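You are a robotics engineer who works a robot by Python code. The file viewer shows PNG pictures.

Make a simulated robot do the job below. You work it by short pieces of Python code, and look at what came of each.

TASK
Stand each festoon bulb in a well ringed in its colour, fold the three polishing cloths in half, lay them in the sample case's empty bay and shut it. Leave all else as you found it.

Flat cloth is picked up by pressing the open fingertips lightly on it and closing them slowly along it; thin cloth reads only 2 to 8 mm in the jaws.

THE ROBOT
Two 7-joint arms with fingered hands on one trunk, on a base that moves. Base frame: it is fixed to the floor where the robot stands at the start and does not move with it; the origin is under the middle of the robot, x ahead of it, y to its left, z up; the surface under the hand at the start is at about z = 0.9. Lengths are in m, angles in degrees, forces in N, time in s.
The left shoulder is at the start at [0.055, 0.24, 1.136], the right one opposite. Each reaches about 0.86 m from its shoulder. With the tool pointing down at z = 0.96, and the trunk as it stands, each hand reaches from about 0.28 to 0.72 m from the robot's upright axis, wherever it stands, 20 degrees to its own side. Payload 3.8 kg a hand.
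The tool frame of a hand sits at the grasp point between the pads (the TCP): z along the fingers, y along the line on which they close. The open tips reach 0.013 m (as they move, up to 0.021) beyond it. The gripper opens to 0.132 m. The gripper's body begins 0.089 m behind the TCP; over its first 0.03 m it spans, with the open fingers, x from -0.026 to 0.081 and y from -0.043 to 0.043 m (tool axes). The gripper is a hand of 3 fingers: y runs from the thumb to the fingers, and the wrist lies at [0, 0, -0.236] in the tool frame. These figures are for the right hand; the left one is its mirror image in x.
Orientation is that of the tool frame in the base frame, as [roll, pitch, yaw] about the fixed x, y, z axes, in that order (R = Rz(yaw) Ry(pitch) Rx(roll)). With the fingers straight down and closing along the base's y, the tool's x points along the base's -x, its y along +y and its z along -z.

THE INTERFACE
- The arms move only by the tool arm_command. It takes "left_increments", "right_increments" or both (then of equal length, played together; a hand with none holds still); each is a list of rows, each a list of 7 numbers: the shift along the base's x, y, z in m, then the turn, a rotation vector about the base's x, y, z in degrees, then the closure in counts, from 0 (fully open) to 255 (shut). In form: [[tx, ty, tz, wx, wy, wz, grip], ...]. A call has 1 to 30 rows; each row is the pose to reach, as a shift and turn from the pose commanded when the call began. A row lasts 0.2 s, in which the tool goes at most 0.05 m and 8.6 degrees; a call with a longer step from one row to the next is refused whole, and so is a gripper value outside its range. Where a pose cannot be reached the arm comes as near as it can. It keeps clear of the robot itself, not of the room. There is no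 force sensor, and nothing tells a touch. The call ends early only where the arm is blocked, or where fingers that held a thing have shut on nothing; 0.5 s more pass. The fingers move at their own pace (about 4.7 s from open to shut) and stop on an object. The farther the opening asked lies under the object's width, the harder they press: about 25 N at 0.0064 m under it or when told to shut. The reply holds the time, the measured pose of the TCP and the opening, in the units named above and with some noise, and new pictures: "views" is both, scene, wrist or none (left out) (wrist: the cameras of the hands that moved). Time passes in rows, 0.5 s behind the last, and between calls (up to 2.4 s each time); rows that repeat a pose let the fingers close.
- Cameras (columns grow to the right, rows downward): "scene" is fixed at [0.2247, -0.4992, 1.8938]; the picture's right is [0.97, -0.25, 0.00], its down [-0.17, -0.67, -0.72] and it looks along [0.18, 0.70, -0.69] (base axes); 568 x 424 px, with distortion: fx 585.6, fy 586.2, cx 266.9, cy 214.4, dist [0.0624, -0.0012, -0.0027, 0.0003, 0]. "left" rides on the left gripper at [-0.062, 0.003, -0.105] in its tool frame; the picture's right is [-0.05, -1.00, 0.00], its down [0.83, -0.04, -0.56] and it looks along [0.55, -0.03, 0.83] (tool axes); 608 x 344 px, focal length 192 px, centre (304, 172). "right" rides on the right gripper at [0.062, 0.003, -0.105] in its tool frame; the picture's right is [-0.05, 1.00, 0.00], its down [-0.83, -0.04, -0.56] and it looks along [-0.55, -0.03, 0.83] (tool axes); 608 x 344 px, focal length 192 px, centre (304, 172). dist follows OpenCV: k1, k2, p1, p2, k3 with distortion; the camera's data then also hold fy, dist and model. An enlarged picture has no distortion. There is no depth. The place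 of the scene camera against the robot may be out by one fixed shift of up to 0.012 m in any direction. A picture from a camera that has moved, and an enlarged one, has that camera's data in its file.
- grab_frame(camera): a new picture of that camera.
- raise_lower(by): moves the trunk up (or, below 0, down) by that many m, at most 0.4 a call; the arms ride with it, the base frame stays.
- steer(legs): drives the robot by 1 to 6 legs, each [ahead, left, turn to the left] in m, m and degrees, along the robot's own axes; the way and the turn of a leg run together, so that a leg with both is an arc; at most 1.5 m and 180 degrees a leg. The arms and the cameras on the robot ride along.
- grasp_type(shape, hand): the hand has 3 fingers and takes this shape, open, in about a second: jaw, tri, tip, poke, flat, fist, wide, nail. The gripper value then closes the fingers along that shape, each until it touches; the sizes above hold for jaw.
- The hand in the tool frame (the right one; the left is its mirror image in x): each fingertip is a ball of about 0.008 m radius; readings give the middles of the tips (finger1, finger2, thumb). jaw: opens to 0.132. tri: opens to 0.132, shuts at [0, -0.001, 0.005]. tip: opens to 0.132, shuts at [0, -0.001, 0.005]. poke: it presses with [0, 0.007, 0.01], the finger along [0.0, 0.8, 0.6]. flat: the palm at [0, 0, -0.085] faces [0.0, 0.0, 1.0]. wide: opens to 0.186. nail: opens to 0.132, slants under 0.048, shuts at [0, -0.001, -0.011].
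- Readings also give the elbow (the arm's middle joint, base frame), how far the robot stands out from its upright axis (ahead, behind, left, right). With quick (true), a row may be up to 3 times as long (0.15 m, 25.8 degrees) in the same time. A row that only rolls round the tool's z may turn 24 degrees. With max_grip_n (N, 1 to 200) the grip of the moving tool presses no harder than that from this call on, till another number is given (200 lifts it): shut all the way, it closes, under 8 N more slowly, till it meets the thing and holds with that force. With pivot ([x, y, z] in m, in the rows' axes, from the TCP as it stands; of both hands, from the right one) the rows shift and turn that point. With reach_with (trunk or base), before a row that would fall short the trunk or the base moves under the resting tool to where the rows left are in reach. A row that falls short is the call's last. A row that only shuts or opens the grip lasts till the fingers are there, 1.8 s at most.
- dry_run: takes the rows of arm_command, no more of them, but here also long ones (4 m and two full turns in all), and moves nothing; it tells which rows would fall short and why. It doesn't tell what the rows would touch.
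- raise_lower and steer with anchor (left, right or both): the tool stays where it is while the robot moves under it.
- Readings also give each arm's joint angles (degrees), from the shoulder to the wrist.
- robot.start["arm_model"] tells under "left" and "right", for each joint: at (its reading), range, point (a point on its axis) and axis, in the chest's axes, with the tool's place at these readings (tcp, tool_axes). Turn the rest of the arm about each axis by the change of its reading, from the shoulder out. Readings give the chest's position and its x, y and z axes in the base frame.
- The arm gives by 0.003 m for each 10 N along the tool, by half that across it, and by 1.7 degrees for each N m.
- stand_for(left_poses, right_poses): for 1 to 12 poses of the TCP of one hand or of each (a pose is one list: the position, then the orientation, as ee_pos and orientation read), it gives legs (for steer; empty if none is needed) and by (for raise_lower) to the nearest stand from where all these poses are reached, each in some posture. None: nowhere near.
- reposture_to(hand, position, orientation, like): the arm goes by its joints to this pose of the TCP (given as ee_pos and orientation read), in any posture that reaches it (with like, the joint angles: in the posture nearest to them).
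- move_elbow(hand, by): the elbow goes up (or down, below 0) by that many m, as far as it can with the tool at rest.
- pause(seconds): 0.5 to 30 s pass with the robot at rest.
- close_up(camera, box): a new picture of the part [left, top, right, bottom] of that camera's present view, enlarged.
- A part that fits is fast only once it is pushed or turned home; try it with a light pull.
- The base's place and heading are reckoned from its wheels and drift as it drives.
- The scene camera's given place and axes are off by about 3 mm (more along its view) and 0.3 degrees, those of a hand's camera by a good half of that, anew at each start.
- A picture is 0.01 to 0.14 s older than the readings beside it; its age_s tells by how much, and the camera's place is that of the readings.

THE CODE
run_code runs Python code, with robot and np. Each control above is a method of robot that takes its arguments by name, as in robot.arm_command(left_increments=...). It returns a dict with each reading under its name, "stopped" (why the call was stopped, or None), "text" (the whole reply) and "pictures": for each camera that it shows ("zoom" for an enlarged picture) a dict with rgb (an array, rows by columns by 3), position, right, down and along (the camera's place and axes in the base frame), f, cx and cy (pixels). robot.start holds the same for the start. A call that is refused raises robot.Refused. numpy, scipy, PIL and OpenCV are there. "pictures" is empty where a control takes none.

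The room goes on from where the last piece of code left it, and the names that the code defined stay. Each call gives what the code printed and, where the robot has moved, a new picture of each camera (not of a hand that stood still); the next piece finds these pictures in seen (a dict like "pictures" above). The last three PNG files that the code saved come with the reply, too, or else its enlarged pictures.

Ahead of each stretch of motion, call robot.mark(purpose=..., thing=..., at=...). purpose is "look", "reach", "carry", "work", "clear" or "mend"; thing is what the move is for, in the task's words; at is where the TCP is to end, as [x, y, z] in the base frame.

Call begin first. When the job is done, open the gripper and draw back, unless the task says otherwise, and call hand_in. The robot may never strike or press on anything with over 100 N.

Request:
begin()

```text
The code runs in /workdir/runs/start0.
time: 0.0
left_ee_pos: [0.2665, 0.3529, 1.2147]
left_orientation: [179.7, -0.3, -179.9]
left_gripper_width: 0.132
left_shape: jaw
left_fingertips: [[-0.0115, 0.0743, 0.0052], [0.0118, 0.0738, 0.005], [0.0002, -0.0756, 0.0039]]
left_joint angles: [53.4, 135.7, -1.7, 111.9, -36.7, 105.2, -59.8]
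left_elbow: [0.0151, 0.4781, 1.3521]
right_ee_pos: [0.4326, 0.0663, 0.9881]
right_orientation: [-179.9, -0.1, -179.7]
right_gripper_width: 0.132
right_shape: jaw
right_fingertips: [[0.0125, 0.0738, 0.0047], [-0.0112, 0.0741, 0.0047], [0.0003, -0.0747, 0.0039]]
right_joint angles: [108.6, 26.1, -63.3, 89.4, 92.2, -100.6, -3.6]
right_elbow: [0.3859, -0.2232, 1.169]
trunk travel left (down, up): [-0.435, 0.046]
robot x, y, heading: [-0.0031, 0.0001, -0.1]
stands out: [0.47, 0.28, 0.56, 0.31]
chest position: [0.0176, 0.0, 1.1393]
chest axes: [[0.95, 0.0, -0.3121], [0.0, 1.0, 0.0], [0.3121, 0.0, 0.95]]
at 0 s; pictures: scene, right, left
```

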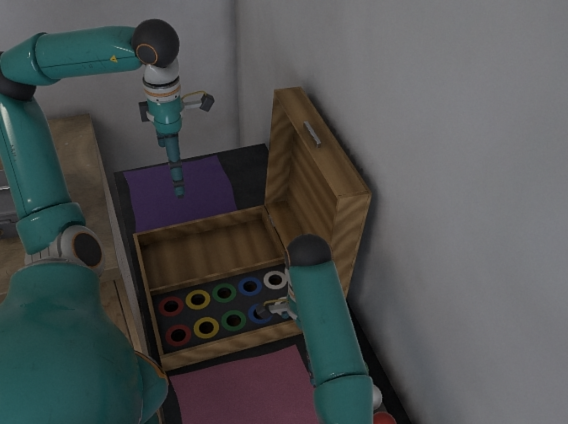

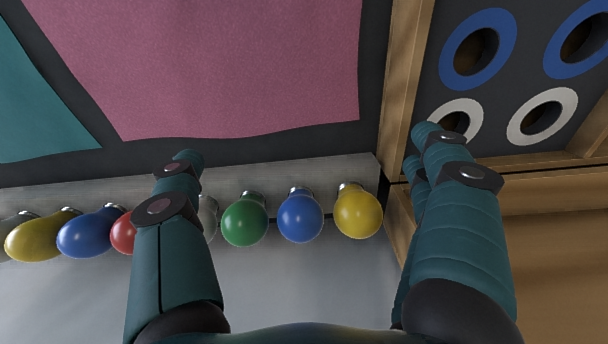

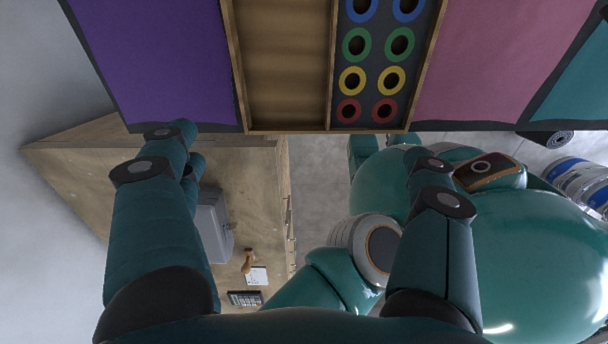

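```python
import json
s=robot.start
for k,v in s.items():
    if k not in('pictures',): print(k, v)
for c,p in s['pictures'].items():
    print(c,{k:(v if k!='rgb' else v.shape) for k,v in p.items()})
from PIL import Image
def save(p,name,scale=1):
    im=Image.fromarray(np.asarray(p['rgb']).astype(np.uint8))
    if scale!=1: im=im.resize((int(im.width*scale),int(im.height*scale)),Image.LANCZOS)
    im.save(name)
save(s['pictures']['scene'],'a.png',2.5)
save(s['pictures']['right'],'b.png',2.5)
save(s['pictures']['left'],'c.png',2.5)
```

```text
stopped None
text time: 0.0
left_ee_pos: [0.2665, 0.3529, 1.2147]
left_orientation: [179.7, -0.3, -179.9]
left_gripper_width: 0.132
left_shape: jaw
left_fingertips: [[-0.0115, 0.0743, 0.0052], [0.0118, 0.0738, 0.005], [0.0002, -0.0756, 0.0039]]
left_joint angles: [53.4, 135.7, -1.7, 111.9, -36.7, 105.2, -59.8]
left_elbow: [0.0151, 0.4781, 1.3521]
right_ee_pos: [0.4326, 0.0663, 0.9881]
right_orientation: [-179.9, -0.1, -179.7]
right_gripper_width: 0.132
right_shape: jaw
right_fingertips: [[0.0125, 0.0738, 0.0047], [-0.0112, 0.0741, 0.0047], [0.0003, -0.0747, 0.0039]]
right_joint angles: [108.6, 26.1, -63.3, 89.4, 92.2, -100.6, -3.6]
right_elbow: [0.3859, -0.2232, 1.169]
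trunk travel left (down, up): [-0.435, 0.046]
robot x, y, heading: [-0.0031, 0.0001, -0.1]
stands out: [0.47, 0.28, 0.56, 0.31]
chest position: [0.0176, 0.0, 1.1393]
chest axes: [[0.95, 0.0, -0.3121], [0.0, 1.0, 0.0], [0.3121, 0.0, 0.95]]
time 0.0
left_ee_pos [0.2665, 0.3529, 1.2147]
left_orientation [179.7, -0.3, -179.9]
left_gripper_width 0.132
left_shape jaw
left_fingertips [[-0.0115, 0.0743, 0.0052], [0.0118, 0.0738, 0.005], [0.0002, -0.0756, 0.0039]]
left_joint angles [53.4, 135.7, -1.7, 111.9, -36.7, 105.2, -59.8]
left_elbow [0.0151, 0.4781, 1.3521]
right_ee_pos [0.4326, 0.0663, 0.9881]
right_orientation [-179.9, -0.1, -179.7]
right_gripper_width 0.132
right_shape jaw
right_fingertips [[0.0125, 0.0738, 0.0047], [-0.0112, 0.0741, 0.0047], [0.0003, -0.0747, 0.0039]]
right_joint angles [108.6, 26.1, -63.3, 89.4, 92.2, -100.6, -3.6]
right_elbow [0.3859, -0.2232, 1.169]
trunk travel left (down, up) [-0.435, 0.046]
robot x, y, heading [-0.0031, 0.0001, -0.1]
stands out [0.47, 0.28, 0.56, 0.31]
chest position [0.0176, 0.0, 1.1393]
chest axes [[0.95, 0.0, -0.3121], [0.0, 1.0, 0.0], [0.3121, 0.0, 0.95]]
arm_model {'left': {'at': [53.39, 135.7, -1.73, 111.88, -36.75, 105.16, -59.81], 'range': [[-66.0, 170.0], [-23.0, 147.0], [-147.0, 147.0], [2.0, 144.0], [-164.0, 164.0], [-115.0, 115.0], [-172.0, 172.0]], 'point': [[0.02, 0.1739, 0.0], [0.0364, 0.2405, 0.0079], [-0.0007, 0.3135, 0.0593], [-0.0689, 0.4775, 0.2016], [-0.0045, 0.4497, 0.2725], [0.1404, 0.3517, 0.3743], [0.1572, 0.3519, 0.3219]], 'axis': [[0.0, -0.9553, -0.2955], [0.5964, -0.2372, 0.7668], [0.3832, -0.7553, -0.5317], [0.687, 0.6178, -0.3825], [-0.7157, 0.4844, -0.5031], [0.4754, 0.8656, 0.1571], [-0.3066, -0.0044, 0.9518]], 'slides': [False, False, False, False, False, False, False], 'tcp': [0.2128, 0.3527, 0.1493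], 'tool_axes': [[-0.9518, -0.0026, -0.3066], [-0.0038, 1.0, 0.0034], [0.3066, 0.0044, -0.9518]]}, 'right': {'at': [108.63, 26.09, -63.32, 89.36, 92.18, -100.62, -3.63], 'range': [[-66.0, 170.0], [-23.0, 147.0], [-147.0, 147.0], [2.0, 144.0], [-164.0, 164.0], [-115.0, 115.0], [-172.0, 172.0]], 'point': [[0.02, -0.1739, 0.0], [0.0393, -0.235, 0.0257], [0.1299, -0.2402, 0.0593], [0.3408, -0.2235, 0.1432], [0.3683, -0.132, 0.1717], [0.3679, 0.0666, 0.2104], [0.385, 0.0665, 0.1582]], 'axis': [[0.0, -0.9553, 0.2955], [0.3194, -0.28, -0.9053], [0.9362, -0.0546, 0.3472], [-0.3512, -0.1801, 0.9188], [-0.0019, 0.9815, 0.1917], [0.949, -0.0587, 0.3099], [0.3103, -0.0016, -0.9506]], 'slides': [False, False, False, False, False, False, False], 'tcp': [0.4413, 0.0663, -0.0142], 'tool_axes': [[-0.9506, -0.0046, -0.3103], [-0.0039, 1.0, -0.0029], [0.3103, -0.0016, -0.9506]]}}
scene {'position': array([ 0.2247, -0.4992,  1.8938]), 'right': array([ 0.9683, -0.2497,  0.    ]), 'down': array([-0.1736, -0.673 , -0.719 ]), 'along': array([ 0.1795,  0.6962, -0.695 ]), 'f': 585.6, 'cx': 266.9, 'cy': 214.4, 'fy': 586.2, 'dist': array([ 0.0624, -0.0012, -0.0027,  0.0003,  0.    ]), 'model': 'radial', 'age_s': 0.099, 'rgb': (424, 568, 3)}
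right {'position': array([0.3722, 0.0697, 1.0922]), 'right': array([ 0.0469,  0.9989, -0.0018]), 'down': array([ 0.8322, -0.0381,  0.5531]), 'along': array([ 0.5524, -0.0274, -0.8331]), 'f': 192.3, 'cx': 304.0, 'cy': 172.0, 'age_s': 0.024, 'rgb': (344, 608, 3)}
left {'position': array([0.3295, 0.3562, 1.3193]), 'right': array([ 0.0547, -0.9985, -0.0047]), 'down': array([-0.8268, -0.0479,  0.5605]), 'along': array([-0.5598, -0.0268, -0.8282]), 'f': 192.3, 'cx': 304.0, 'cy': 172.0, 'age_s': 0.051, 'rgb': (344, 608, 3)}
at 0 s; pictures: a.png, b.png, c.png
```

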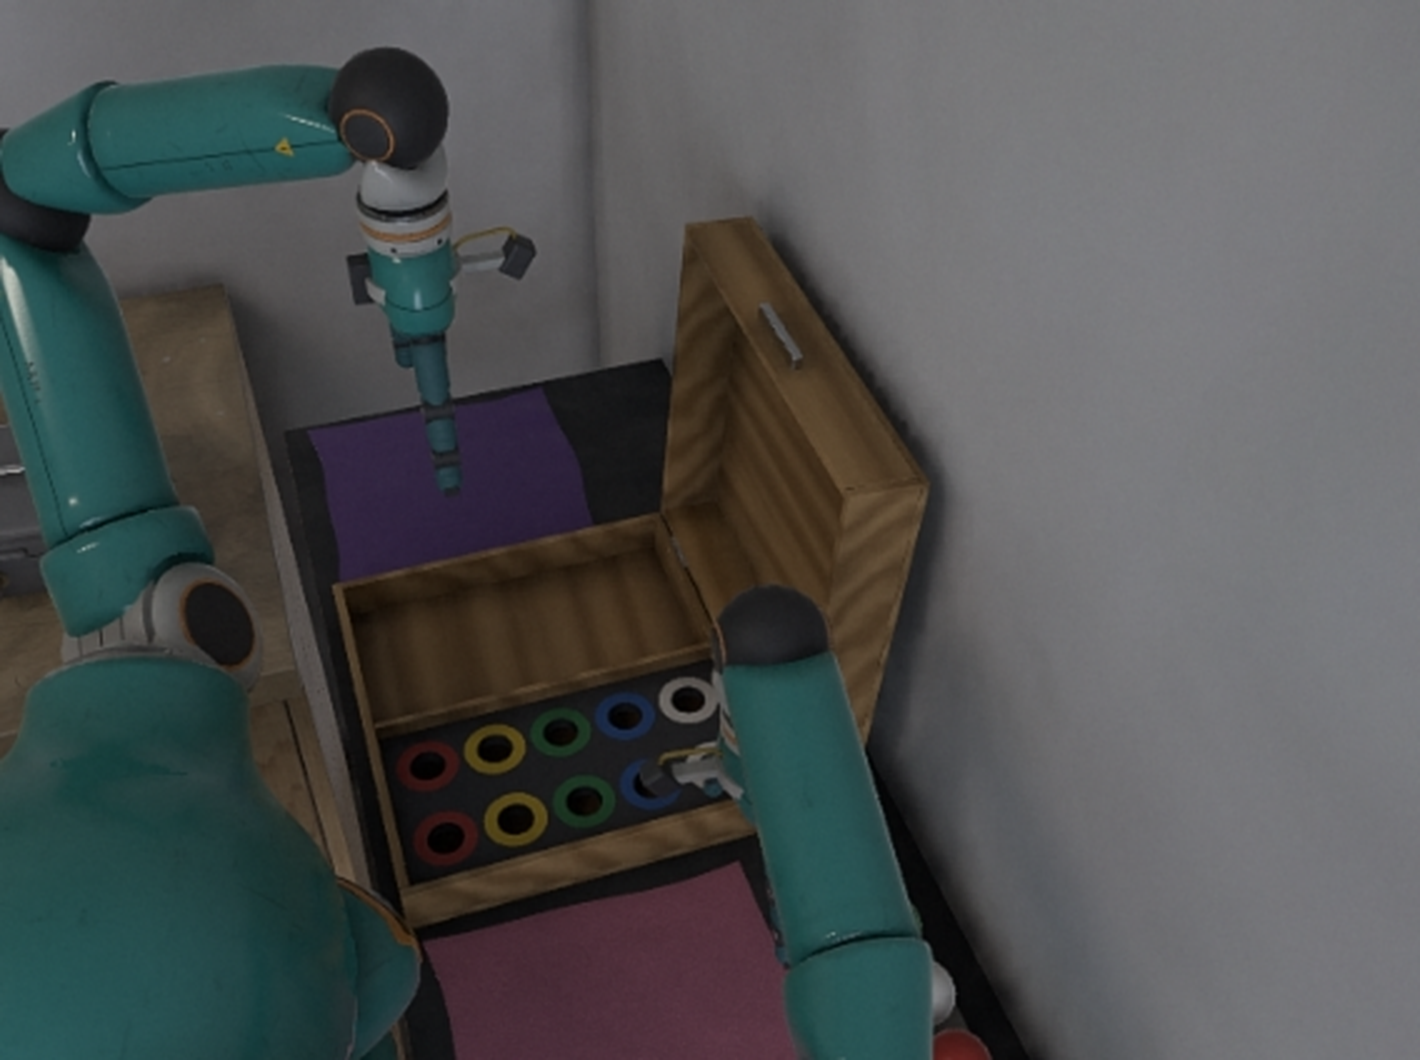

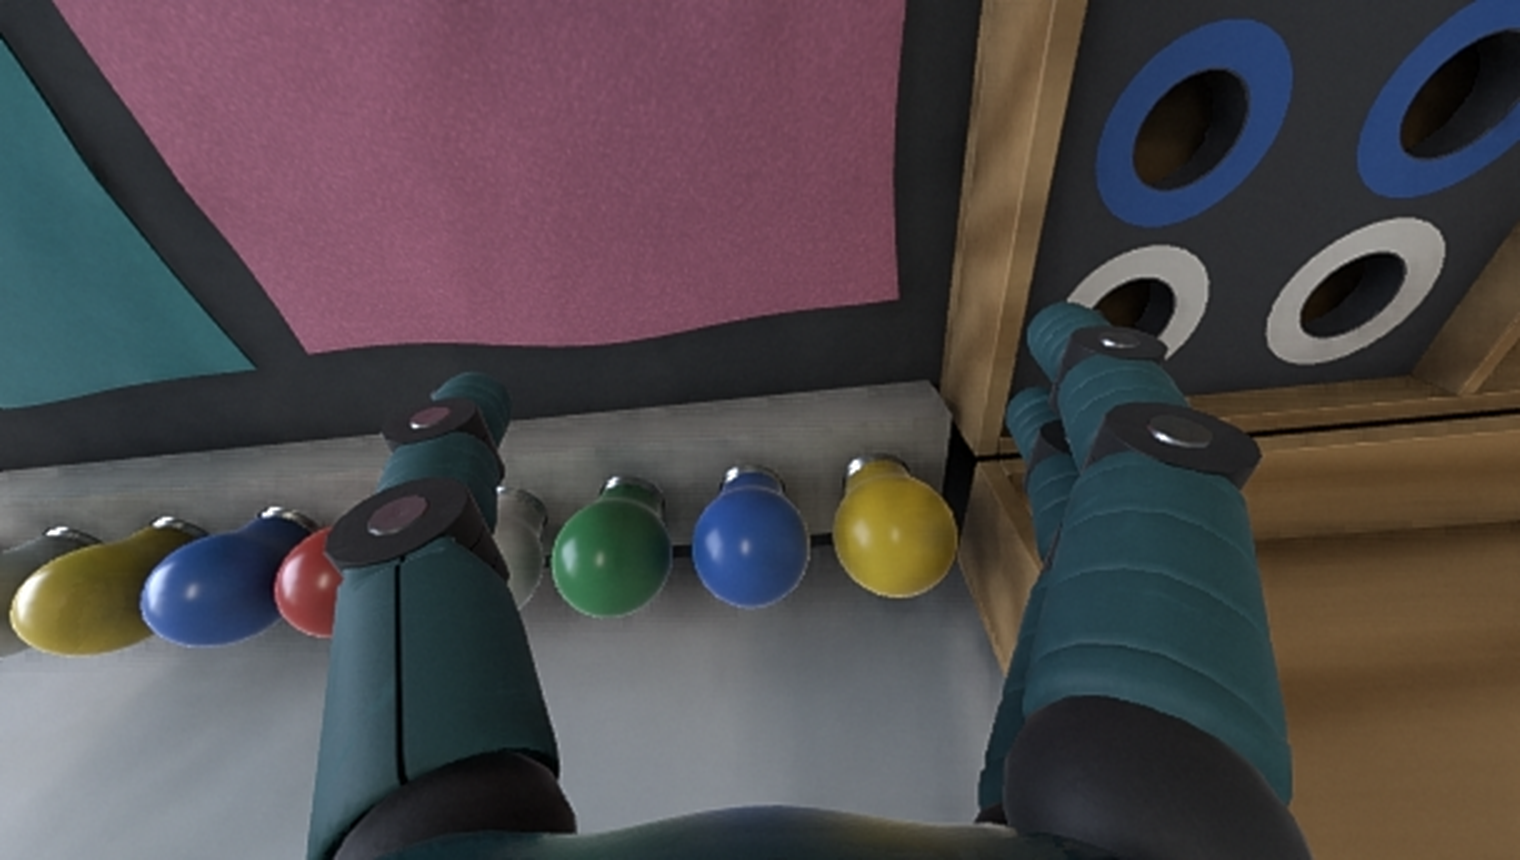

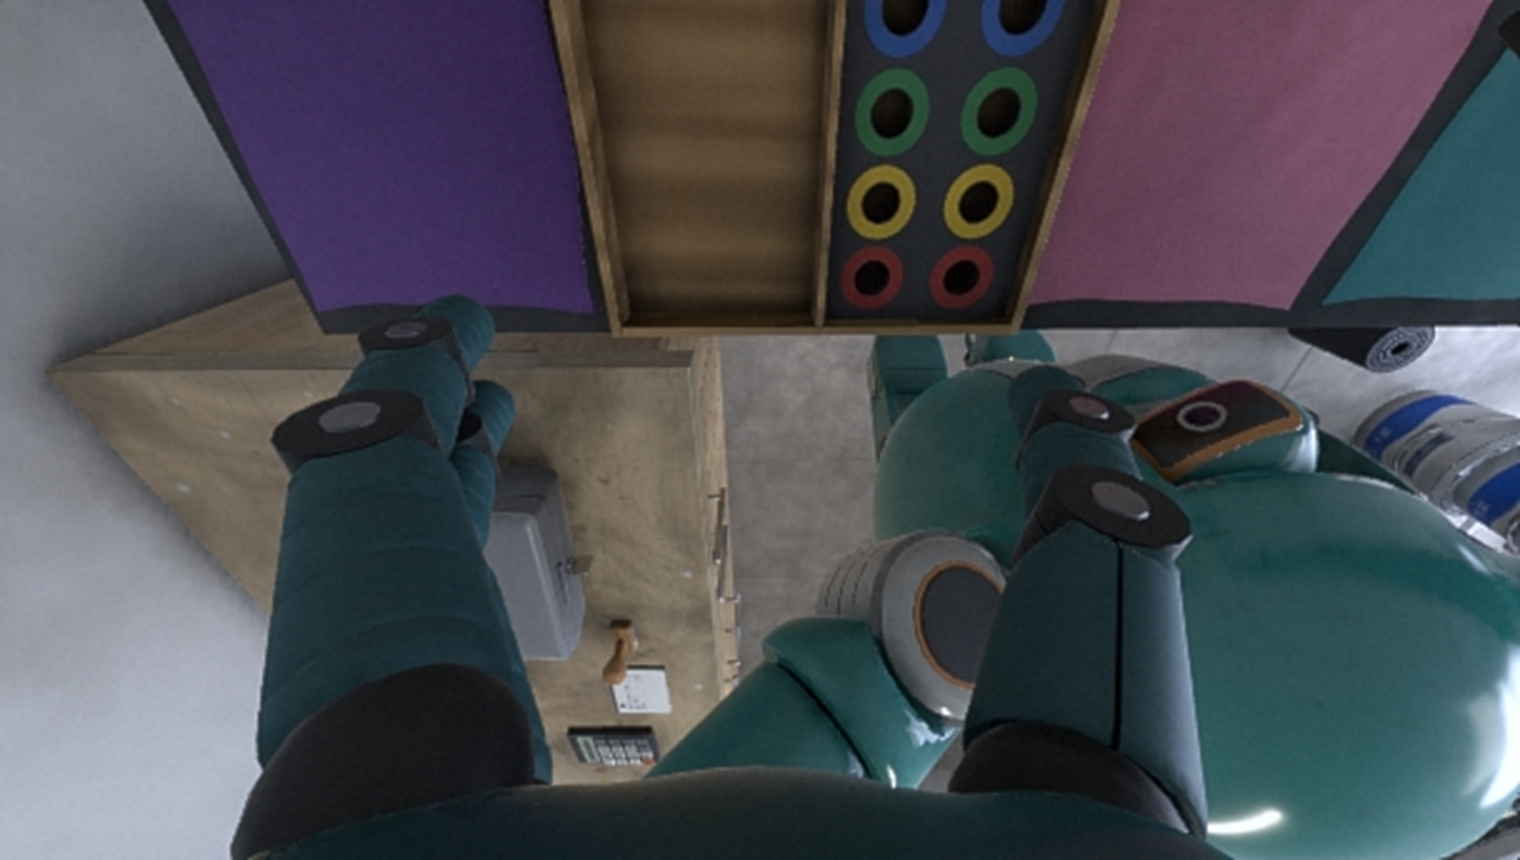

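```python
import cv2
from scipy.spatial.transform import Rotation as Rot
def ray(p,u,v):
    if p.get('dist') is not None and np.any(np.asarray(p['dist'])!=0):
        K=np.array([[p['f'],0,p['cx']],[0,p.get('fy',p['f']),p['cy']],[0,0,1]])
        x,y=cv2.undistortPoints(np.array([[[u,v]]],float),K,np.asarray(p['dist'],float))[0,0]
    else:
        x=(u-p['cx'])/p['f']; y=(v-p['cy'])/p.get('fy',p['f'])
    d=np.asarray(p['right'])*x+np.asarray(p['down'])*y+np.asarray(p['along'])
    return np.asarray(p['position'],float),d/np.linalg.norm(d)
def onz(p,u,v,z):
    o,d=ray(p,u,v); return o+d*(z-o[2])/d[2]
def proj(p,X):
    X=np.atleast_2d(X)-np.asarray(p['position'])
    c=np.stack([X@np.asarray(p['right']),X@np.asarray(p['down']),X@np.asarray(p['along'])],1)
    x=c[:,0]/c[:,2];y=c[:,1]/c[:,2]
    if p.get('dist') is not None:
        k1,k2,p1,p2,k3=p['dist'];r2=x*x+y*y;f=1+k1*r2+k2*r2*r2+k3*r2**3
        x,y=x*f+2*p1*x*y+p2*(r2+2*x*x),y*f+p1*(r2+2*y*y)+2*p2*x*y
    return np.stack([x*p['f']+p['cx'],y*p.get('fy',p['f'])+p['cy']],1)
def tri(obs):
    A=np.zeros((3,3));b=np.zeros(3);rs=[]
    for p,u,v in obs:
        o,d=ray(p,u,v);M=np.eye(3)-np.outer(d,d);A+=M;b+=M@o;rs.append((o,M))
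    X=np.linalg.solve(A,b)
    return X.round(4),[round(float(np.linalg.norm(M@(X-o))),4) for o,M in rs]
def zoom(cam,box,name=None):
    r=robot.close_up(camera=cam,box=box);p=r['pictures']['zoom']
    if name: save(p,name)
    return p
S0=s['pictures']
z1=zoom('scene',[110,190,330,380],'a.png')
z2=zoom('right',[200,130,420,270],'b.png')
z3=zoom('right',[0,130,220,280],'c.png')
for z in(z1,z2,z3): print({k:(v if k!='rgb' else v.shape) for k,v in z.items()})
```

```text
{'position': array([ 0.2247, -0.4992,  1.8938]), 'right': array([ 0.9683, -0.2497,  0.    ]), 'down': array([-0.1736, -0.673 , -0.719 ]), 'along': array([ 0.1795,  0.6962, -0.695 ]), 'f': 1303.3, 'cx': 387.5, 'cy': 54.1, 'age_s': 0.099, 'rgb': (421, 568, 3)}
{'position': array([0.3722, 0.0697, 1.0922]), 'right': array([ 0.0469,  0.9989, -0.0018]), 'down': array([ 0.8322, -0.0381,  0.5531]), 'along': array([ 0.5524, -0.0274, -0.8331]), 'f': 472.5, 'cx': 289.3, 'cy': 103.2, 'age_s': 0.024, 'rgb': (344, 608, 3)}
{'position': array([0.3722, 0.0697, 1.0922]), 'right': array([ 0.0469,  0.9989, -0.0018]), 'down': array([ 0.8322, -0.0381,  0.5531]), 'along': array([ 0.5524, -0.0274, -0.8331]), 'f': 441.0, 'cx': 697.2, 'cy': 96.3, 'age_s': 0.024, 'rgb': (344, 608, 3)}
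at 0 s; pictures: a.png, b.png, c.png
```

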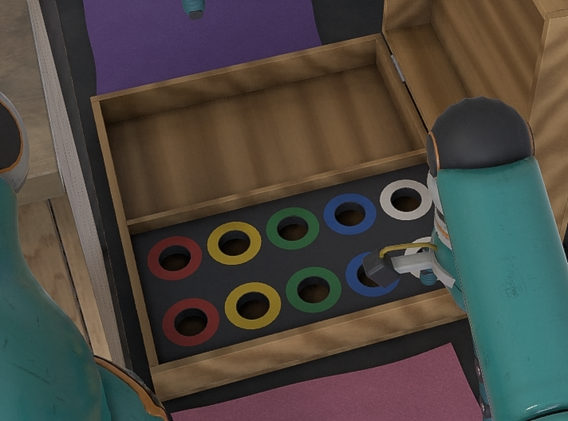

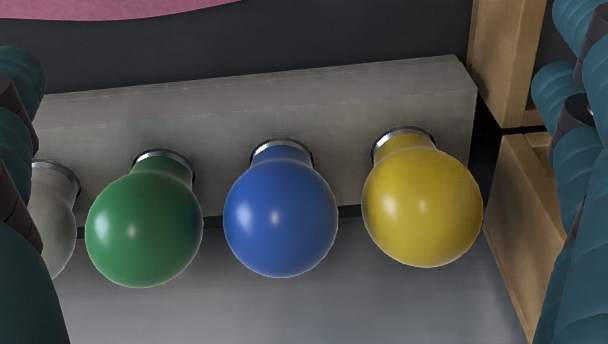

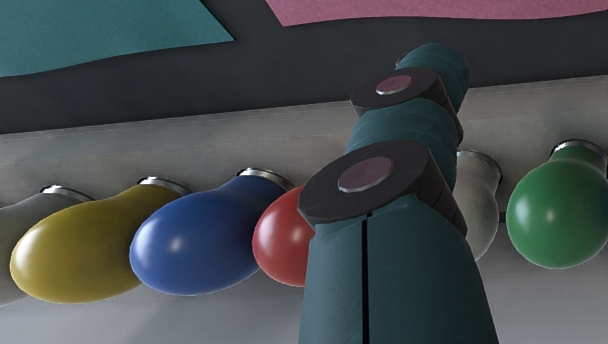

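```python
sc,ri,le=S0['scene'],S0['right'],S0['left']
def q(p,u,v,k=2.5): return (p,(u+.5)/k-.5,(v+.5)/k-.5)
print('case near-left top',tri([q(sc,334,583),q(le,612,336)]))
print('case near-right top',tri([q(sc,402,893),q(le,1018,334)]))
print('red L',tri([q(sc,428,766),q(le,871,278)]))
print('red R',tri([q(sc,446,838),q(le,962,277)]))
print('yel L',tri([q(sc,495,748),q(le,881,202)]))
print('yel R',tri([q(sc,516,819),q(le,979,202)]))
print('grn L',tri([q(sc,561,732),q(le,892,112)]))
print('grn R',tri([q(sc,584,801),q(le,999,111)]))
print('white L',tri([q(sc,688,699),q(ri,1355,294)]))
print('blue L',tri([q(sc,625,716),q(le,905,12)]))
print('purple near-left',tri([q(sc,308,433),q(le,317,310)]))
print('pink near-left',tri([q(sc,424,941),q(le,1028,302)]))
print('pink far-left',tri([q(sc,739,863),q(ri,898,299)]))
print('table near-left',tri([q(sc,286,431),q(le,324,333)]))
```

```text
case near-left top (array([0.1627, 0.4738, 0.94  ]), [0.0007, 0.0007])
case near-right top (array([0.1833, 0.1349, 0.9407]), [0.0, 0.0])
red L (array([0.2174, 0.2613, 0.9222]), [0.0001, 0.0001])
red R (array([0.2221, 0.1875, 0.9227]), [0.0003, 0.0003])
yel L (array([0.274 , 0.2646, 0.9235]), [0.0004, 0.0004])
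yel R (array([0.2782, 0.1911, 0.9231]), [0.0002, 0.0002])
grn L (array([0.3302, 0.2679, 0.9229]), [0.0004, 0.0004])
grn R (array([0.3345, 0.1948, 0.9226]), [0.0006, 0.0006])
white L (array([0.4396, 0.2785, 0.921 ]), [0.0032, 0.0032])
blue L (array([0.3841, 0.2706, 0.9234]), [0.0015, 0.0015])
purple near-left (array([0.1529, 0.7553, 0.8917]), [0.0024, 0.0024])
pink near-left (array([0.1954, 0.1142, 0.9016]), [0.0029, 0.0029])
pink far-left (array([0.4421, 0.1244, 0.8947]), [0.0022, 0.0022])
table near-left (array([0.132 , 0.7549, 0.8978]), [0.0011, 0.0011])
at 0 s; pictures: none, as the robot has not moved
```

```python
from PIL import ImageDraw
def plan(p,z,xr,yr,res=0.001,grid=0.05,name=None):
    # picture: up=+x, left=+y
    xs=np.arange(xr[1],xr[0],-res);ys=np.arange(yr[1],yr[0],-res)
    X,Y=np.meshgrid(xs,ys,indexing='ij');P=np.stack([X.ravel(),Y.ravel(),np.full(X.size,z)],1)
    uv=proj(p,P);dep=(P-p['position'])@np.asarray(p['along']);uv[dep<0.01]=-99
    im=cv2.remap(np.asarray(p['rgb']).astype(np.uint8),uv[:,0].reshape(X.shape).astype(np.float32),uv[:,1].reshape(X.shape).astype(np.float32),cv2.INTER_CUBIC)
    im=(255*(im/255.)**0.75).astype(np.uint8)
    I=Image.fromarray(im);d=ImageDraw.Draw(I,'RGBA')
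    if grid:
        for x in np.arange(np.ceil(xr[0]/grid)*grid,xr[1],grid):
            r=(xr[1]-x)/res;d.line([(0,r),(I.width,r)],fill=(255,255,255,60));d.text((2,r),'%.2f'%x,fill=(255,255,0))
        for y in np.arange(np.ceil(yr[0]/grid)*grid,yr[1],grid):
            c=(yr[1]-y)/res;d.line([(c,0),(c,I.height)],fill=(255,255,255,60));d.text((c+1,2),'%.2f'%y,fill=(255,255,0))
    if name:I.save(name)
    return I
plan(sc,0.897,(0.05,0.75),(-0.6,0.85),name='a.png')
plan(ri,0.897,(0.05,0.75),(-0.6,0.85),name='b.png')
plan(le,0.897,(0.05,0.75),(-0.6,0.85),name='c.png');
```

```text
at 0 s; pictures: a.png, b.png, c.png
```

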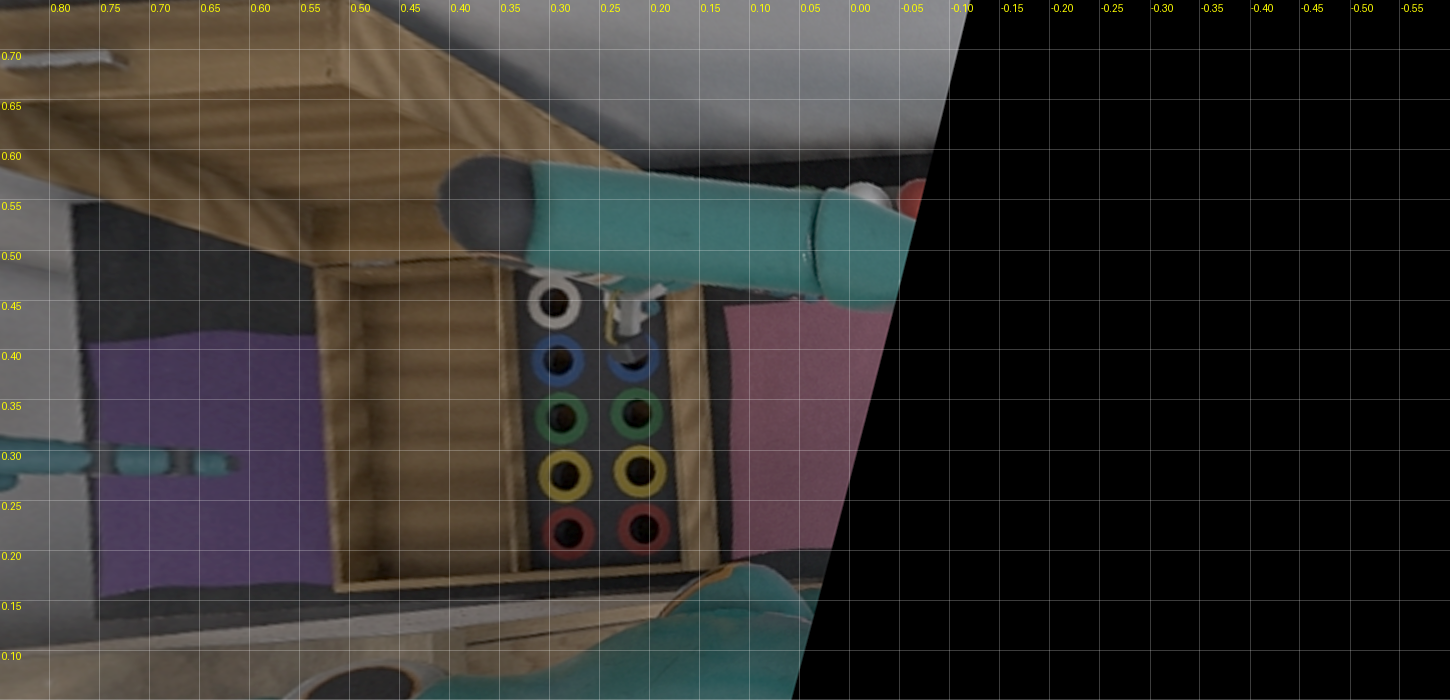

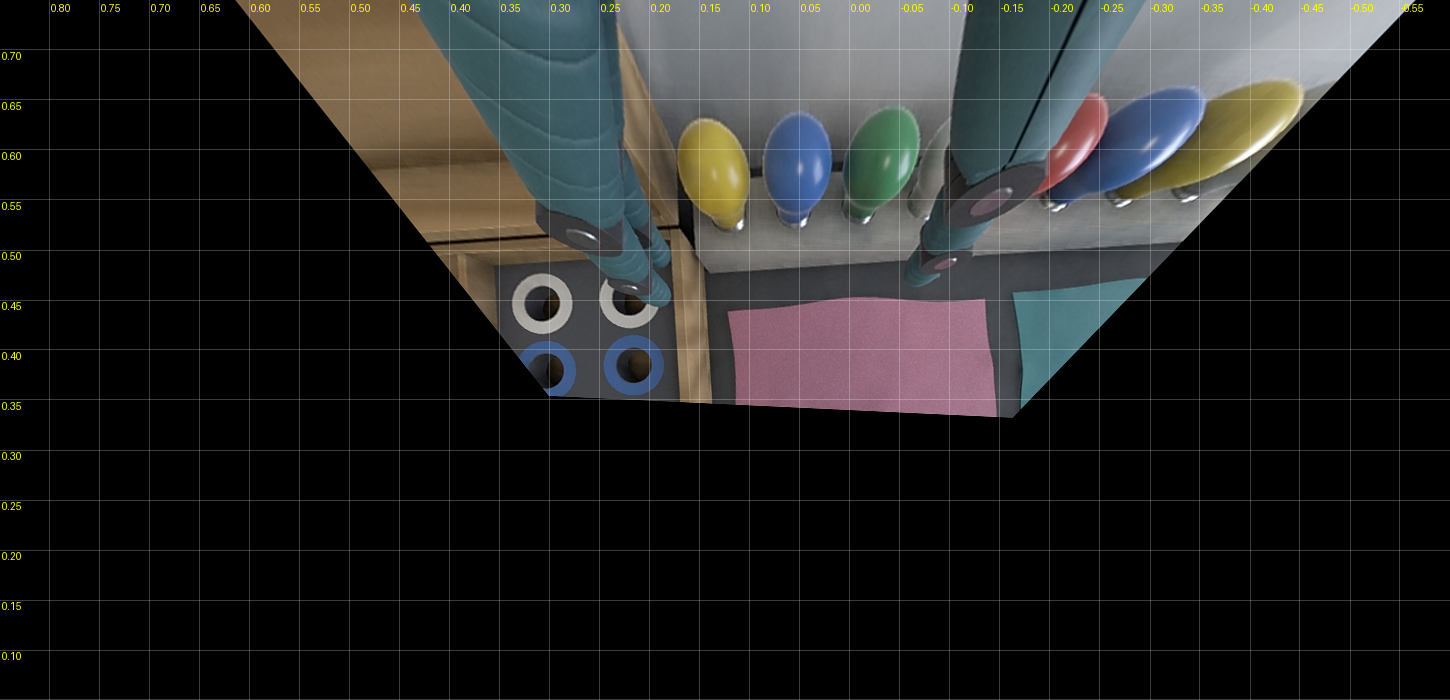

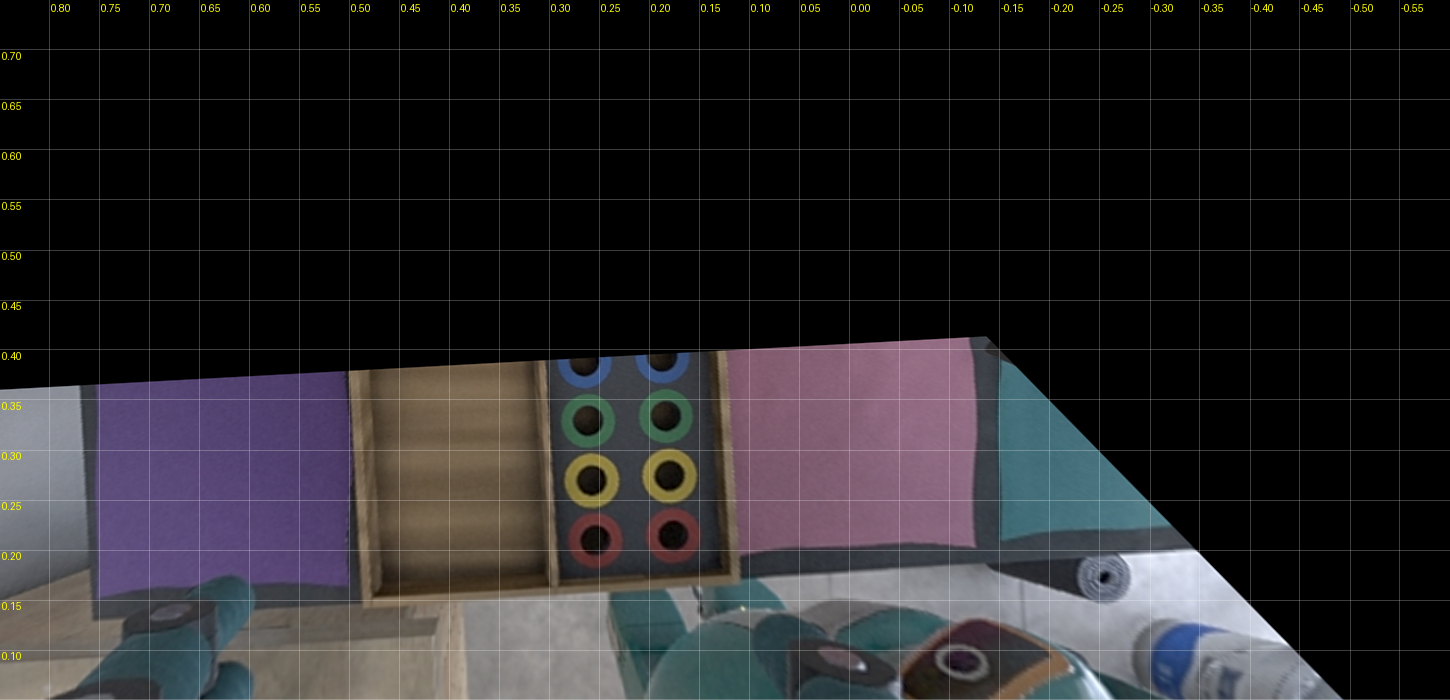

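```python
print('cabinet far corner',tri([q(sc,222,285),q(le,50,372)]))
for uv in [(700,352),(720,520),(735,690)]:
    print('cab front', onz(*q(le,*uv),0.93).round(3))
for uv in [(880,340),(945,340),(875,450),(1050,340)]:
    print('base', onz(*q(le,*uv),0.15).round(3))
zoom('left',[260,110,460,300],'a.png')
zoom('left',[440,100,608,260],'b.png')
zl=zoom('scene',[230,70,400,310],'c.png')
```

```text
cabinet far corner (array([0.0809, 1.0259, 0.909 ]), [0.0008, 0.0008])
cab front [0.147 0.402 0.93 ]
cab front [-0.057  0.383  0.93 ]
cab front [-0.417  0.357  0.93 ]
base [-0.158  0.024  0.15 ]
base [-0.149 -0.144  0.15 ]
base [-0.511 -0.029  0.15 ]
base [-0.133 -0.416  0.15 ]
at 0 s; pictures: a.png, b.png, c.png
```

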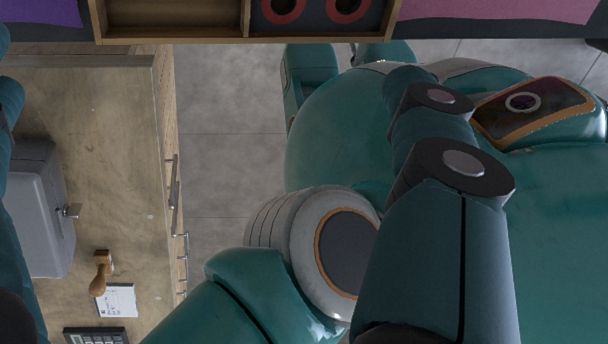

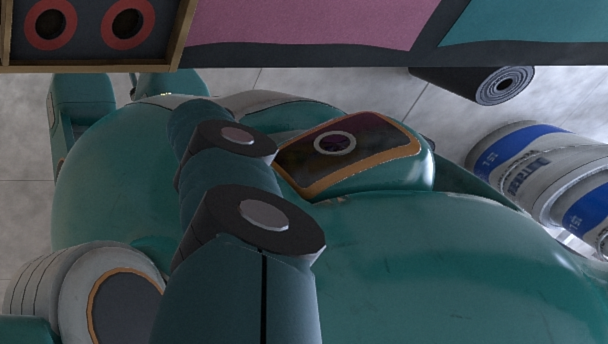

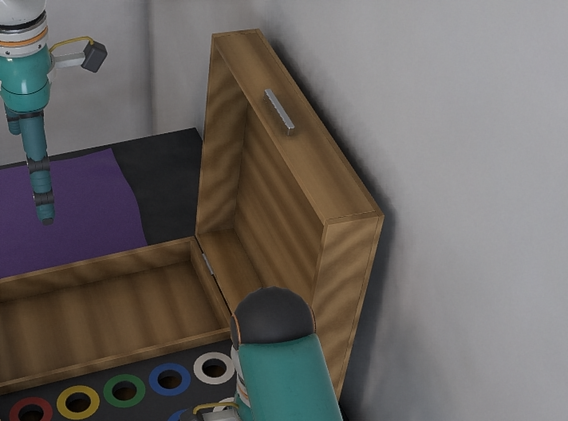

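```python
th=np.arctan2(0.1833-0.1627,0.4738-0.1349);print('yaw',np.degrees(th))
ex=np.array([np.cos(th),np.sin(th),0]);ey=np.array([-np.sin(th),np.cos(th),0]);ez=np.array([0,0,1.])
C0=np.array([0.1833,0.1349,0])
def toC(X): X=np.asarray(X)-C0; return np.array([X@ex,X@ey,X[...,2]]).T
def frC(a,b,z): return C0+a*ex+b*ey+z*ez
def onplane(p,u,v,P,n):
    o,d=ray(p,u,v);return o+d*((P-o)@n)/(d@n)
for nm,uv,b in [('rim farleft',(212,35),.3395),('outer farleft',(259,29),.3395),('rim near',(323,221),0),('outer near',(383,215),0),('hinge',(196,236),.3395),('handle a',(268,90),.17+.04),('handle b',(292,130),.17-.04)]:
    X=onplane(zl,*uv,C0+b*ey,ey);print(nm,X.round(3),toC(X).round(3))
# divider / bay
for nm,o in [('div near',q(le,819,324)),('div far',q(le,838,0)),('left inner near',q(le,622,326))]:
    print(nm,toC(onz(*o,0.94)).round(3))
print('div scene',toC(onz(z1,128,222,0.94)).round(3),toC(onz(z1,426,150,0.94)).round(3))
print('wall/table',toC(onz(*q(sc,662,360),0.897)).round(3),toC(onz(*q(sc,1020,1050),0.897)).round(3),toC(onz(*q(sc,286,431),0.897)).round(3))
def sphere(p,pts,R):
    D=np.array([ray(p,u,v)[1] for u,v in pts])
    n=np.linalg.lstsq(D,np.ones(len(D)),rcond=None)[0];c=1/np.linalg.norm(n);a=n*c
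    return np.asarray(p['position'])+a*R/np.sqrt(1-c*c), np.degrees(np.std(np.arccos(np.clip(D@a,-1,1))))
for nm,pts in [('y',[(362,200),(423,267),(483,208),(380,247),(468,248),(470,172)]),('b',[(223,218),(281,277),(338,218),(240,260),(322,260),(326,181)]),('g',[(85,230),(142,288),(203,225),(102,272),(186,270),(100,190)])]:
    X,e=sphere(z2,pts,0.0225);print(nm,X.round(4),toC(X).round(4),e)
for uv in [(456,54),(477,92),(50,93),(350,205),(350,218)]:
    print(uv,toC(onz(z2,*uv,0.897)).round(3),toC(onz(z2,*uv,0.92)).round(3))
AM=s['arm_model']
def fk(hand,qd,chest_p,chest_R):
    m=AM[hand];T=np.eye(4);pts=[]
    for i in range(7):
        a=np.array(m['axis'][i]);a/=np.linalg.norm(a);p=np.array(m['point'][i])
        pts.append((T@np.r_[p,1])[:3])
        Rm=Rot.from_rotvec(a*np.radians(qd[i]-m['at'][i])).as_matrix();Ti=np.eye(4);Ti[:3,:3]=Rm;Ti[:3,3]=p-Rm@p;T=T@Ti
    tcp=(T@np.r_[m['tcp'],1])[:3];Rt=T[:3,:3]@np.array(m['tool_axes']).T
    return np.array(pts)@chest_R.T+chest_p,chest_R@tcp+chest_p,chest_R@Rt
cp=np.array(s['chest position']);cR=np.array(s['chest axes']).T
for h in('left','right'):
    P,t,Rt=fk(h,s[h+'_joint angles'],cp,cR);print(h,P.round(3),t.round(4),Rt.round(2),np.linalg.norm(P[3]-P[1]),np.linalg.norm(P[5]-P[3]))
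```

```text
yaw 3.478437951895571
rim farleft [0.496 0.494 1.248] [0.334 0.339 1.248]
outer farleft [0.553 0.498 1.245] [0.391 0.34  1.245]
rim near [0.511 0.155 1.253] [0.328 0.    1.253]
outer near [0.573 0.159 1.244] [0.39  0.    1.244]
hinge [0.476 0.493 0.936] [0.313 0.339 0.936]
handle a [0.523 0.366 1.253] [0.353 0.21  1.253]
handle b [0.523 0.286 1.259] [0.349 0.13  1.259]
div near [0.009 0.166 0.94 ]
div far [0.211 0.168 0.94 ]
left inner near [0.008 0.33  0.94 ]
div scene [0.008 0.164 0.94 ] [0.301 0.163 0.94 ]
wall/table [0.401 0.618 0.897] [ 0.397 -0.234  0.897] [-0.013  0.621  0.897]
y [0.5088 0.114  0.9613] [ 0.3236 -0.0406  0.9613] 0.03257455457513986
b [0.5118 0.0596 0.962 ] [ 0.3233 -0.0951  0.962 ] 0.03333891178935956
g [0.5131 0.0064 0.9639] [ 0.3214 -0.1483  0.9639] 0.11537672706873943
(456, 54) [ 0.294 -0.011  0.897] [ 0.281 -0.019  0.92 ]
(477, 92) [0.317 0.001 0.897] [ 0.301 -0.008  0.92 ]
(50, 93) [ 0.295 -0.207  0.897] [ 0.282 -0.191  0.92 ]
(350, 205) [ 0.387 -0.063  0.897] [ 0.364 -0.065  0.92 ]
(350, 218) [ 0.398 -0.064  0.897] [ 0.373 -0.065  0.92 ]
left [[0.037 0.174 1.133]
 [0.055 0.24  1.135]
 [0.035 0.314 1.196]
 [0.015 0.477 1.352]
 [0.098 0.45  1.4  ]
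 [0.268 0.352 1.451]
 [0.267 0.352 1.396]] [0.2661 0.3525 1.2148] [[-1.   -0.   -0.01]
 [-0.    1.    0.  ]
 [ 0.01  0.   -1.  ]] 0.32368539061242896 0.29908281373724765
right [[ 0.037 -0.174  1.133]
 [ 0.063 -0.235  1.151]
 [ 0.16  -0.24   1.155]
 [ 0.386 -0.224  1.169]
 [ 0.421 -0.132  1.187]
 [ 0.433  0.066  1.224]
 [ 0.433  0.066  1.169]] [0.4322 0.0663 0.988 ] [[-1. -0. -0.]
 [-0.  1. -0.]
 [ 0. -0. -1.]] 0.3237760797209527 0.2990113161897613
at 0 s; pictures: none, as the robot has not moved
```

```python
def Rdown(phi,tilt=0,hand='right'):
    # phi: turn about z from the start pose (tool x=-X), in the case frame; tilt: wrist leans to the camera side
    R0=np.array([[-1,0,0],[0,1,0],[0,0,-1.]])
    sgn=-1 if hand=='right' else 1
    return Rot.from_euler('z',phi+np.degrees(th),degrees=True).as_matrix()@R0@Rot.from_euler('y',sgn*tilt,degrees=True).as_matrix()
def rpy(R): return Rot.from_matrix(R).as_euler('xyz',degrees=True).tolist()
def pose(p,R): return list(map(float,p))+rpy(R)
print(Rdown(90,12).round(2))
wells={}
for i,c in enumerate(['red','yellow','green','blue','white']):
    for sde,b in(('R',0.0505),('L',0.124)):
        wells[c+sde]=frC(0.042+0.0562*i,b,0.923)
for k,v in wells.items(): print(k,v.round(4))
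PP=[pose(frC(.323,-0.041,0.96),Rdown(90,12)),pose(frC(.323,-0.53,0.96),Rdown(90,12))]
for k in('redL','redR','whiteL','whiteR'): PP.append(pose(wells[k]+[0,0,.04],Rdown(15,12)))
r=robot.stand_for(right_poses=PP);print(r['text'])
for P in PP: print(robot.stand_for(right_poses=[P])['text'])
# cloth poses
for nm,b in(('purple',0.495),('bay',0.25),('pink',-0.14),('teal',-0.42)):
    r=robot.stand_for(left_poses=[pose(frC(0.05,b,0.905),Rdown(0,0))],right_poses=[pose(frC(0.23,b,0.905),Rdown(0,0))]);print(nm,r['text'])
```

```text
[[ 0.06 -1.   -0.01]
 [-0.98 -0.06  0.21]
 [-0.21  0.   -0.98]]
redR [0.2222 0.1879 0.923 ]
redL [0.2177 0.2612 0.923 ]
yellowR [0.2783 0.1913 0.923 ]
yellowL [0.2738 0.2646 0.923 ]
greenR [0.3344 0.1947 0.923 ]
greenL [0.3299 0.268  0.923 ]
blueR [0.3904 0.1981 0.923 ]
blueL [0.386  0.2714 0.923 ]
whiteR [0.4465 0.2015 0.923 ]
whiteL [0.4421 0.2749 0.923 ]
legs: [[0.0, 0.0, 30.0]]
by: 0.0
legs: [[0.0, 0.0, 15.0]]
by: 0.0
legs: [[0.0, -0.075, 0.0]]
by: 0.0
legs: []
by: 0.0
legs: []
by: 0.0
legs: [[0.0, 0.15, 0.0]]
by: 0.0
legs: [[0.0, 0.075, 0.0]]
by: 0.0
purple legs: [[0.0, 0.15, 0.0], [0.0, 0.0, 60.0]]
by: 0.0
bay legs: [[0.0, 0.15, 0.0], [0.0, 0.0, 30.0]]
by: 0.0
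pink legs: []
by: 0.0
teal legs: [[0.0, -0.15, 0.0]]
by: 0.0
at 0 s; pictures: scene
```

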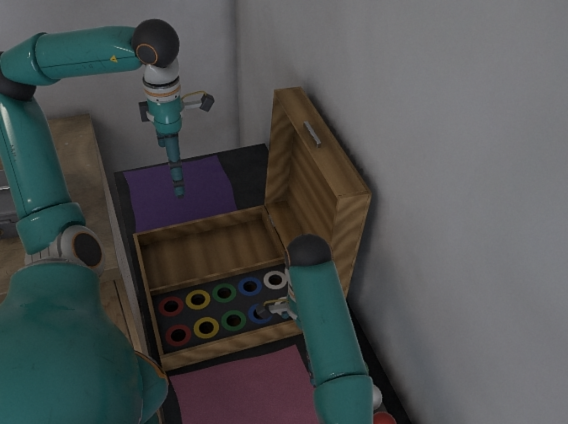

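```python
ST=dict(s)
def curpose(h,st=None):
    st=st or ST
    return np.array(st[h+'_ee_pos']),Rot.from_euler('xyz',st[h+'_orientation'],degrees=True).as_matrix()
def row(h,p,R,g,base=None):
    p0,R0=base or curpose(h)
    return [*map(float,np.asarray(p)-p0),*map(float,Rot.from_matrix(R@R0.T).as_rotvec(degrees=True)),float(g)]
for nm,p,R in [('yel',frC(.323,-0.041,0.96),Rdown(90,12)),('end',frC(.323,-0.53,0.96),Rdown(90,12)),('whiteL',wells['whiteL']+[0,0,.04],Rdown(15,12)),('whiteL0',wells['whiteL']+[0,0,.04],Rdown(0,0)),('redL',wells['redL']+[0,0,.04],Rdown(15,12))]:
    r=robot.dry_run(right_increments=[row('right',p,R,0)]);print(nm,r['text'],'\n')
```

```text
yel every row is in reach
right fingertips at the last pose, as now bent (base frame): [[0.435, 0.098, 0.953], [0.434, 0.122, 0.958], [0.583, 0.119, 0.956]] 

end every row is in reach
right fingertips at the last pose, as now bent (base frame): [[0.465, -0.39, 0.953], [0.463, -0.366, 0.958], [0.613, -0.369, 0.956]] 

whiteL every row is in reach
right fingertips at the last pose, as now bent (base frame): [[0.409, 0.342, 0.956], [0.431, 0.349, 0.961], [0.467, 0.204, 0.959]] 

whiteL0 right hand would fall short: row 1 (row 1: the arm is stretched; short by 0.016 m and 0.0 degrees; no clear posture reaches the last pose from here; it does with the base 0.071 m ahead and 0.071 to the left; it does with the tool turned by [11.0, -10.0, 0.0] degrees about the base axes; with reach_with the robot looks for a place from which the rows are in reach)
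right fingertips at the last pose, as now bent (base frame): [[0.426, 0.348, 0.958], [0.45, 0.349, 0.958], [0.447, 0.2, 0.959]] 

redL every row is in reach
right fingertips at the last pose, as now bent (base frame): [[0.184, 0.328, 0.956], [0.206, 0.335, 0.961], [0.242, 0.19, 0.959]]
at 0 s; pictures: scene
```

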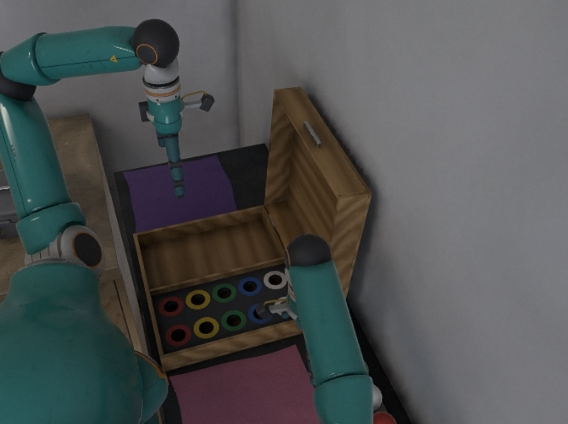

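```python
from scipy.spatial.transform import Slerp
CMD={h:curpose(h) for h in('left','right')}
GR={'left':0.,'right':0.}
def g_of(w): return float(np.clip(255*(1-w/0.132),0,255))
def dense(h,wps,blend=0.03):
    P=[CMD[h][0]]+[np.asarray(w[0],float) for w in wps]
    Rs=[CMD[h][1]]
    G=[GR[h]]
    for w in wps:
        Rs.append(w[1] if len(w)>1 and w[1] is not None else Rs[-1]);G.append(w[2] if len(w)>2 and w[2] is not None else G[-1])
    n=len(P);sl=Slerp(np.arange(n),Rot.from_matrix(np.array(Rs)))
    u=np.linspace(0,n-1,200*(n-1)+1);P=np.array(P)
    X=np.stack([np.interp(u,np.arange(n),P[:,k]) for k in range(3)],1)
    for i in range(1,n-1):
        l0=np.linalg.norm(P[i]-P[i-1]);l1=np.linalg.norm(P[i+1]-P[i])
        if min(l0,l1)<1e-5: continue
        b=min(blend,l0*.5,l1*.5);f0=b/l0;f1=b/l1
        A=P[i]+(P[i-1]-P[i])*f0;B=P[i]+(P[i+1]-P[i])*f1
        m=(u>=i-f0)&(u<=i+f1);uu=u[m];t=np.where(uu<i,.5*(uu-(i-f0))/f0,.5+.5*(uu-i)/f1)[:,None]
        X[m]=(1-t)**2*A+2*t*(1-t)*P[i]+t*t*B
    return X,sl(u),np.interp(u,np.arange(n),G)
def cost(D,v,w):
    X,R,G=D
    c=np.maximum(np.linalg.norm(np.diff(X,axis=0),axis=1)/v,np.degrees((R[1:]*R[:-1].inv()).magnitude())/w)
    c=np.maximum(c,np.abs(np.diff(G))/11.)
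    return np.r_[0,np.cumsum(c+1e-9)]
def prof(T,ramp=1.5,n=None):
    # rows for total cost T at top speed 1 per row, eased at both ends
    n=n or max(2,int(np.ceil(T+ramp)))
    t=np.linspace(0,n,2000);vv=np.clip(np.minimum(t,n-t)/min(ramp,n/2),0,1);sx=np.cumsum(vv);sx/=sx[-1]
    return np.interp(np.arange(1,n+1),t,sx)
def mkrows(moves,v=0.04,w=7.5,blend=0.03,n=None):
    Ds={h:dense(h,wp,blend) for h,wp in moves.items()};Cs={h:cost(D,v,w) for h,D in Ds.items()}
    fr=prof(max(c[-1] for c in Cs.values()),n=n);out={}
    for h,D in Ds.items():
        idx=np.clip(np.searchsorted(Cs[h],fr*Cs[h][-1]),0,len(D[0])-1);idx[-1]=len(D[0])-1
        out[h]=[(D[0][i],D[1][i].as_matrix(),D[2][i]) for i in idx]
    return out
def upd(r):
    global ST
    ST.update({k:v for k,v in r.items() if k not in('pictures',)})
def brief(r,hs=('left','right')):
    if r.get('stopped'): print('STOPPED',r['stopped'])
    for h in hs:
        p,R=curpose(h,r);print(h,'t',r['time'],p.round(4),'err mm',((p-CMD[h][0])*1000).round(1),'deg',round(np.degrees(Rot.from_matrix(R@CMD[h][1].T).magnitude()),1),'w',r[h+'_gripper_width'],'q',r[h+'_joint angles'],'elb',r[h+'_elbow'])
def play(seq,views='none',dry=False,**kw):
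    n=len(next(iter(seq.values())));r=None
    if dry:
        step=max(1,int(np.ceil(n/30)))
        a={h+'_increments':[row(h,*x,base=CMD[h]) for x in L[::-1][::step][::-1]] for h,L in seq.items()}
        r=robot.dry_run(**a);print(n,'rows:',r['text']);return r
    for k in range(0,n,30):
        a={h+'_increments':[row(h,*x,base=CMD[h]) for x in L[k:k+30]] for h,L in seq.items()}
        r=robot.arm_command(views=views if k+30>=n else 'none',**a,**kw);upd(r)
        for h,L in seq.items():
            x=L[k:k+30][-1];CMD[h]=(np.array(x[0]),x[1]);GR[h]=x[2]
        if r.get('stopped'): print(r['text']);break
    brief(r,list(seq));return r
def go(moves,v=0.04,w=7.5,blend=0.03,n=None,**kw): return play(mkrows(moves,v,w,blend,n),**kw)
print(Rdown(90,20,'left').round(2))
GO=g_of(0.064)
LP=(np.array([0.32,0.47,1.04]),Rdown(90,20,'left'),0)
M={'right':[(np.array([0.45,0.07,1.035]),Rdown(25,4),40),(frC(.323,-0.046,1.025),Rdown(90,13),GO)],'left':[LP]}
go(M,dry=True);
```

```text
[[ 0.06 -1.    0.02]
 [-0.94 -0.06 -0.34]
 [ 0.34  0.   -0.94]]
15 rows: every row is in reach
left fingertips at the last pose, as now bent (base frame): [[0.246, 0.475, 1.031], [0.247, 0.452, 1.039], [0.395, 0.473, 1.036]]
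right fingertips at the last pose, as now bent (base frame): [[0.435, 0.094, 1.017], [0.434, 0.117, 1.023], [0.583, 0.114, 1.021]]
at 0 s; pictures: scene
```

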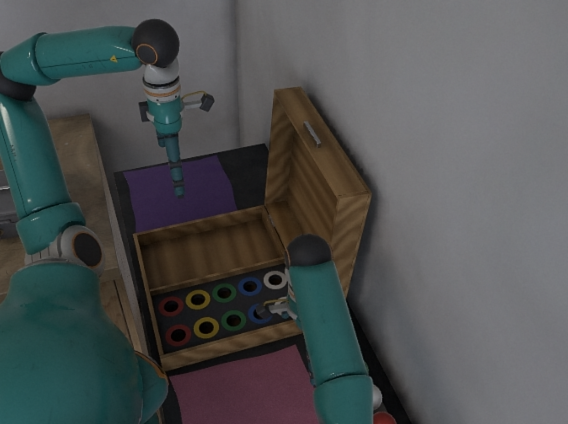

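```python
robot.mark(purpose='reach',thing='yellow festoon bulb',at=frC(.323,-0.041,0.965).tolist())
M={'right':[(np.array([0.45,0.07,1.035]),Rdown(35,5),75),(frC(.321,-0.050,1.025),Rdown(90,13),GO)],'left':[LP]}
r=go(M);print(r['right_fingertips'])
```

```text
right t 3.7 [0.5067 0.1046 1.025 ] err mm [-0.   0.1  0. ] deg 0.3 w 0.0607 q [108.9, 23.1, -56.3, 70.7, 90.9, -94.8, -112.4] elb [0.3851, -0.2079, 1.1702]
left t 3.7 [0.32   0.4702 1.0395] err mm [ 0.   0.2 -0.5] deg 0.2 w 0.132 q [51.0, 133.7, -49.8, 105.0, -33.7, 75.3, -7.5] elb [0.0288, 0.4989, 1.33]
[[0.0122, 0.0382, 0.005], [-0.012, 0.038, 0.0048], [0.0004, -0.0401, 0.0037]]
at 4 s; pictures: scene, right, left
```

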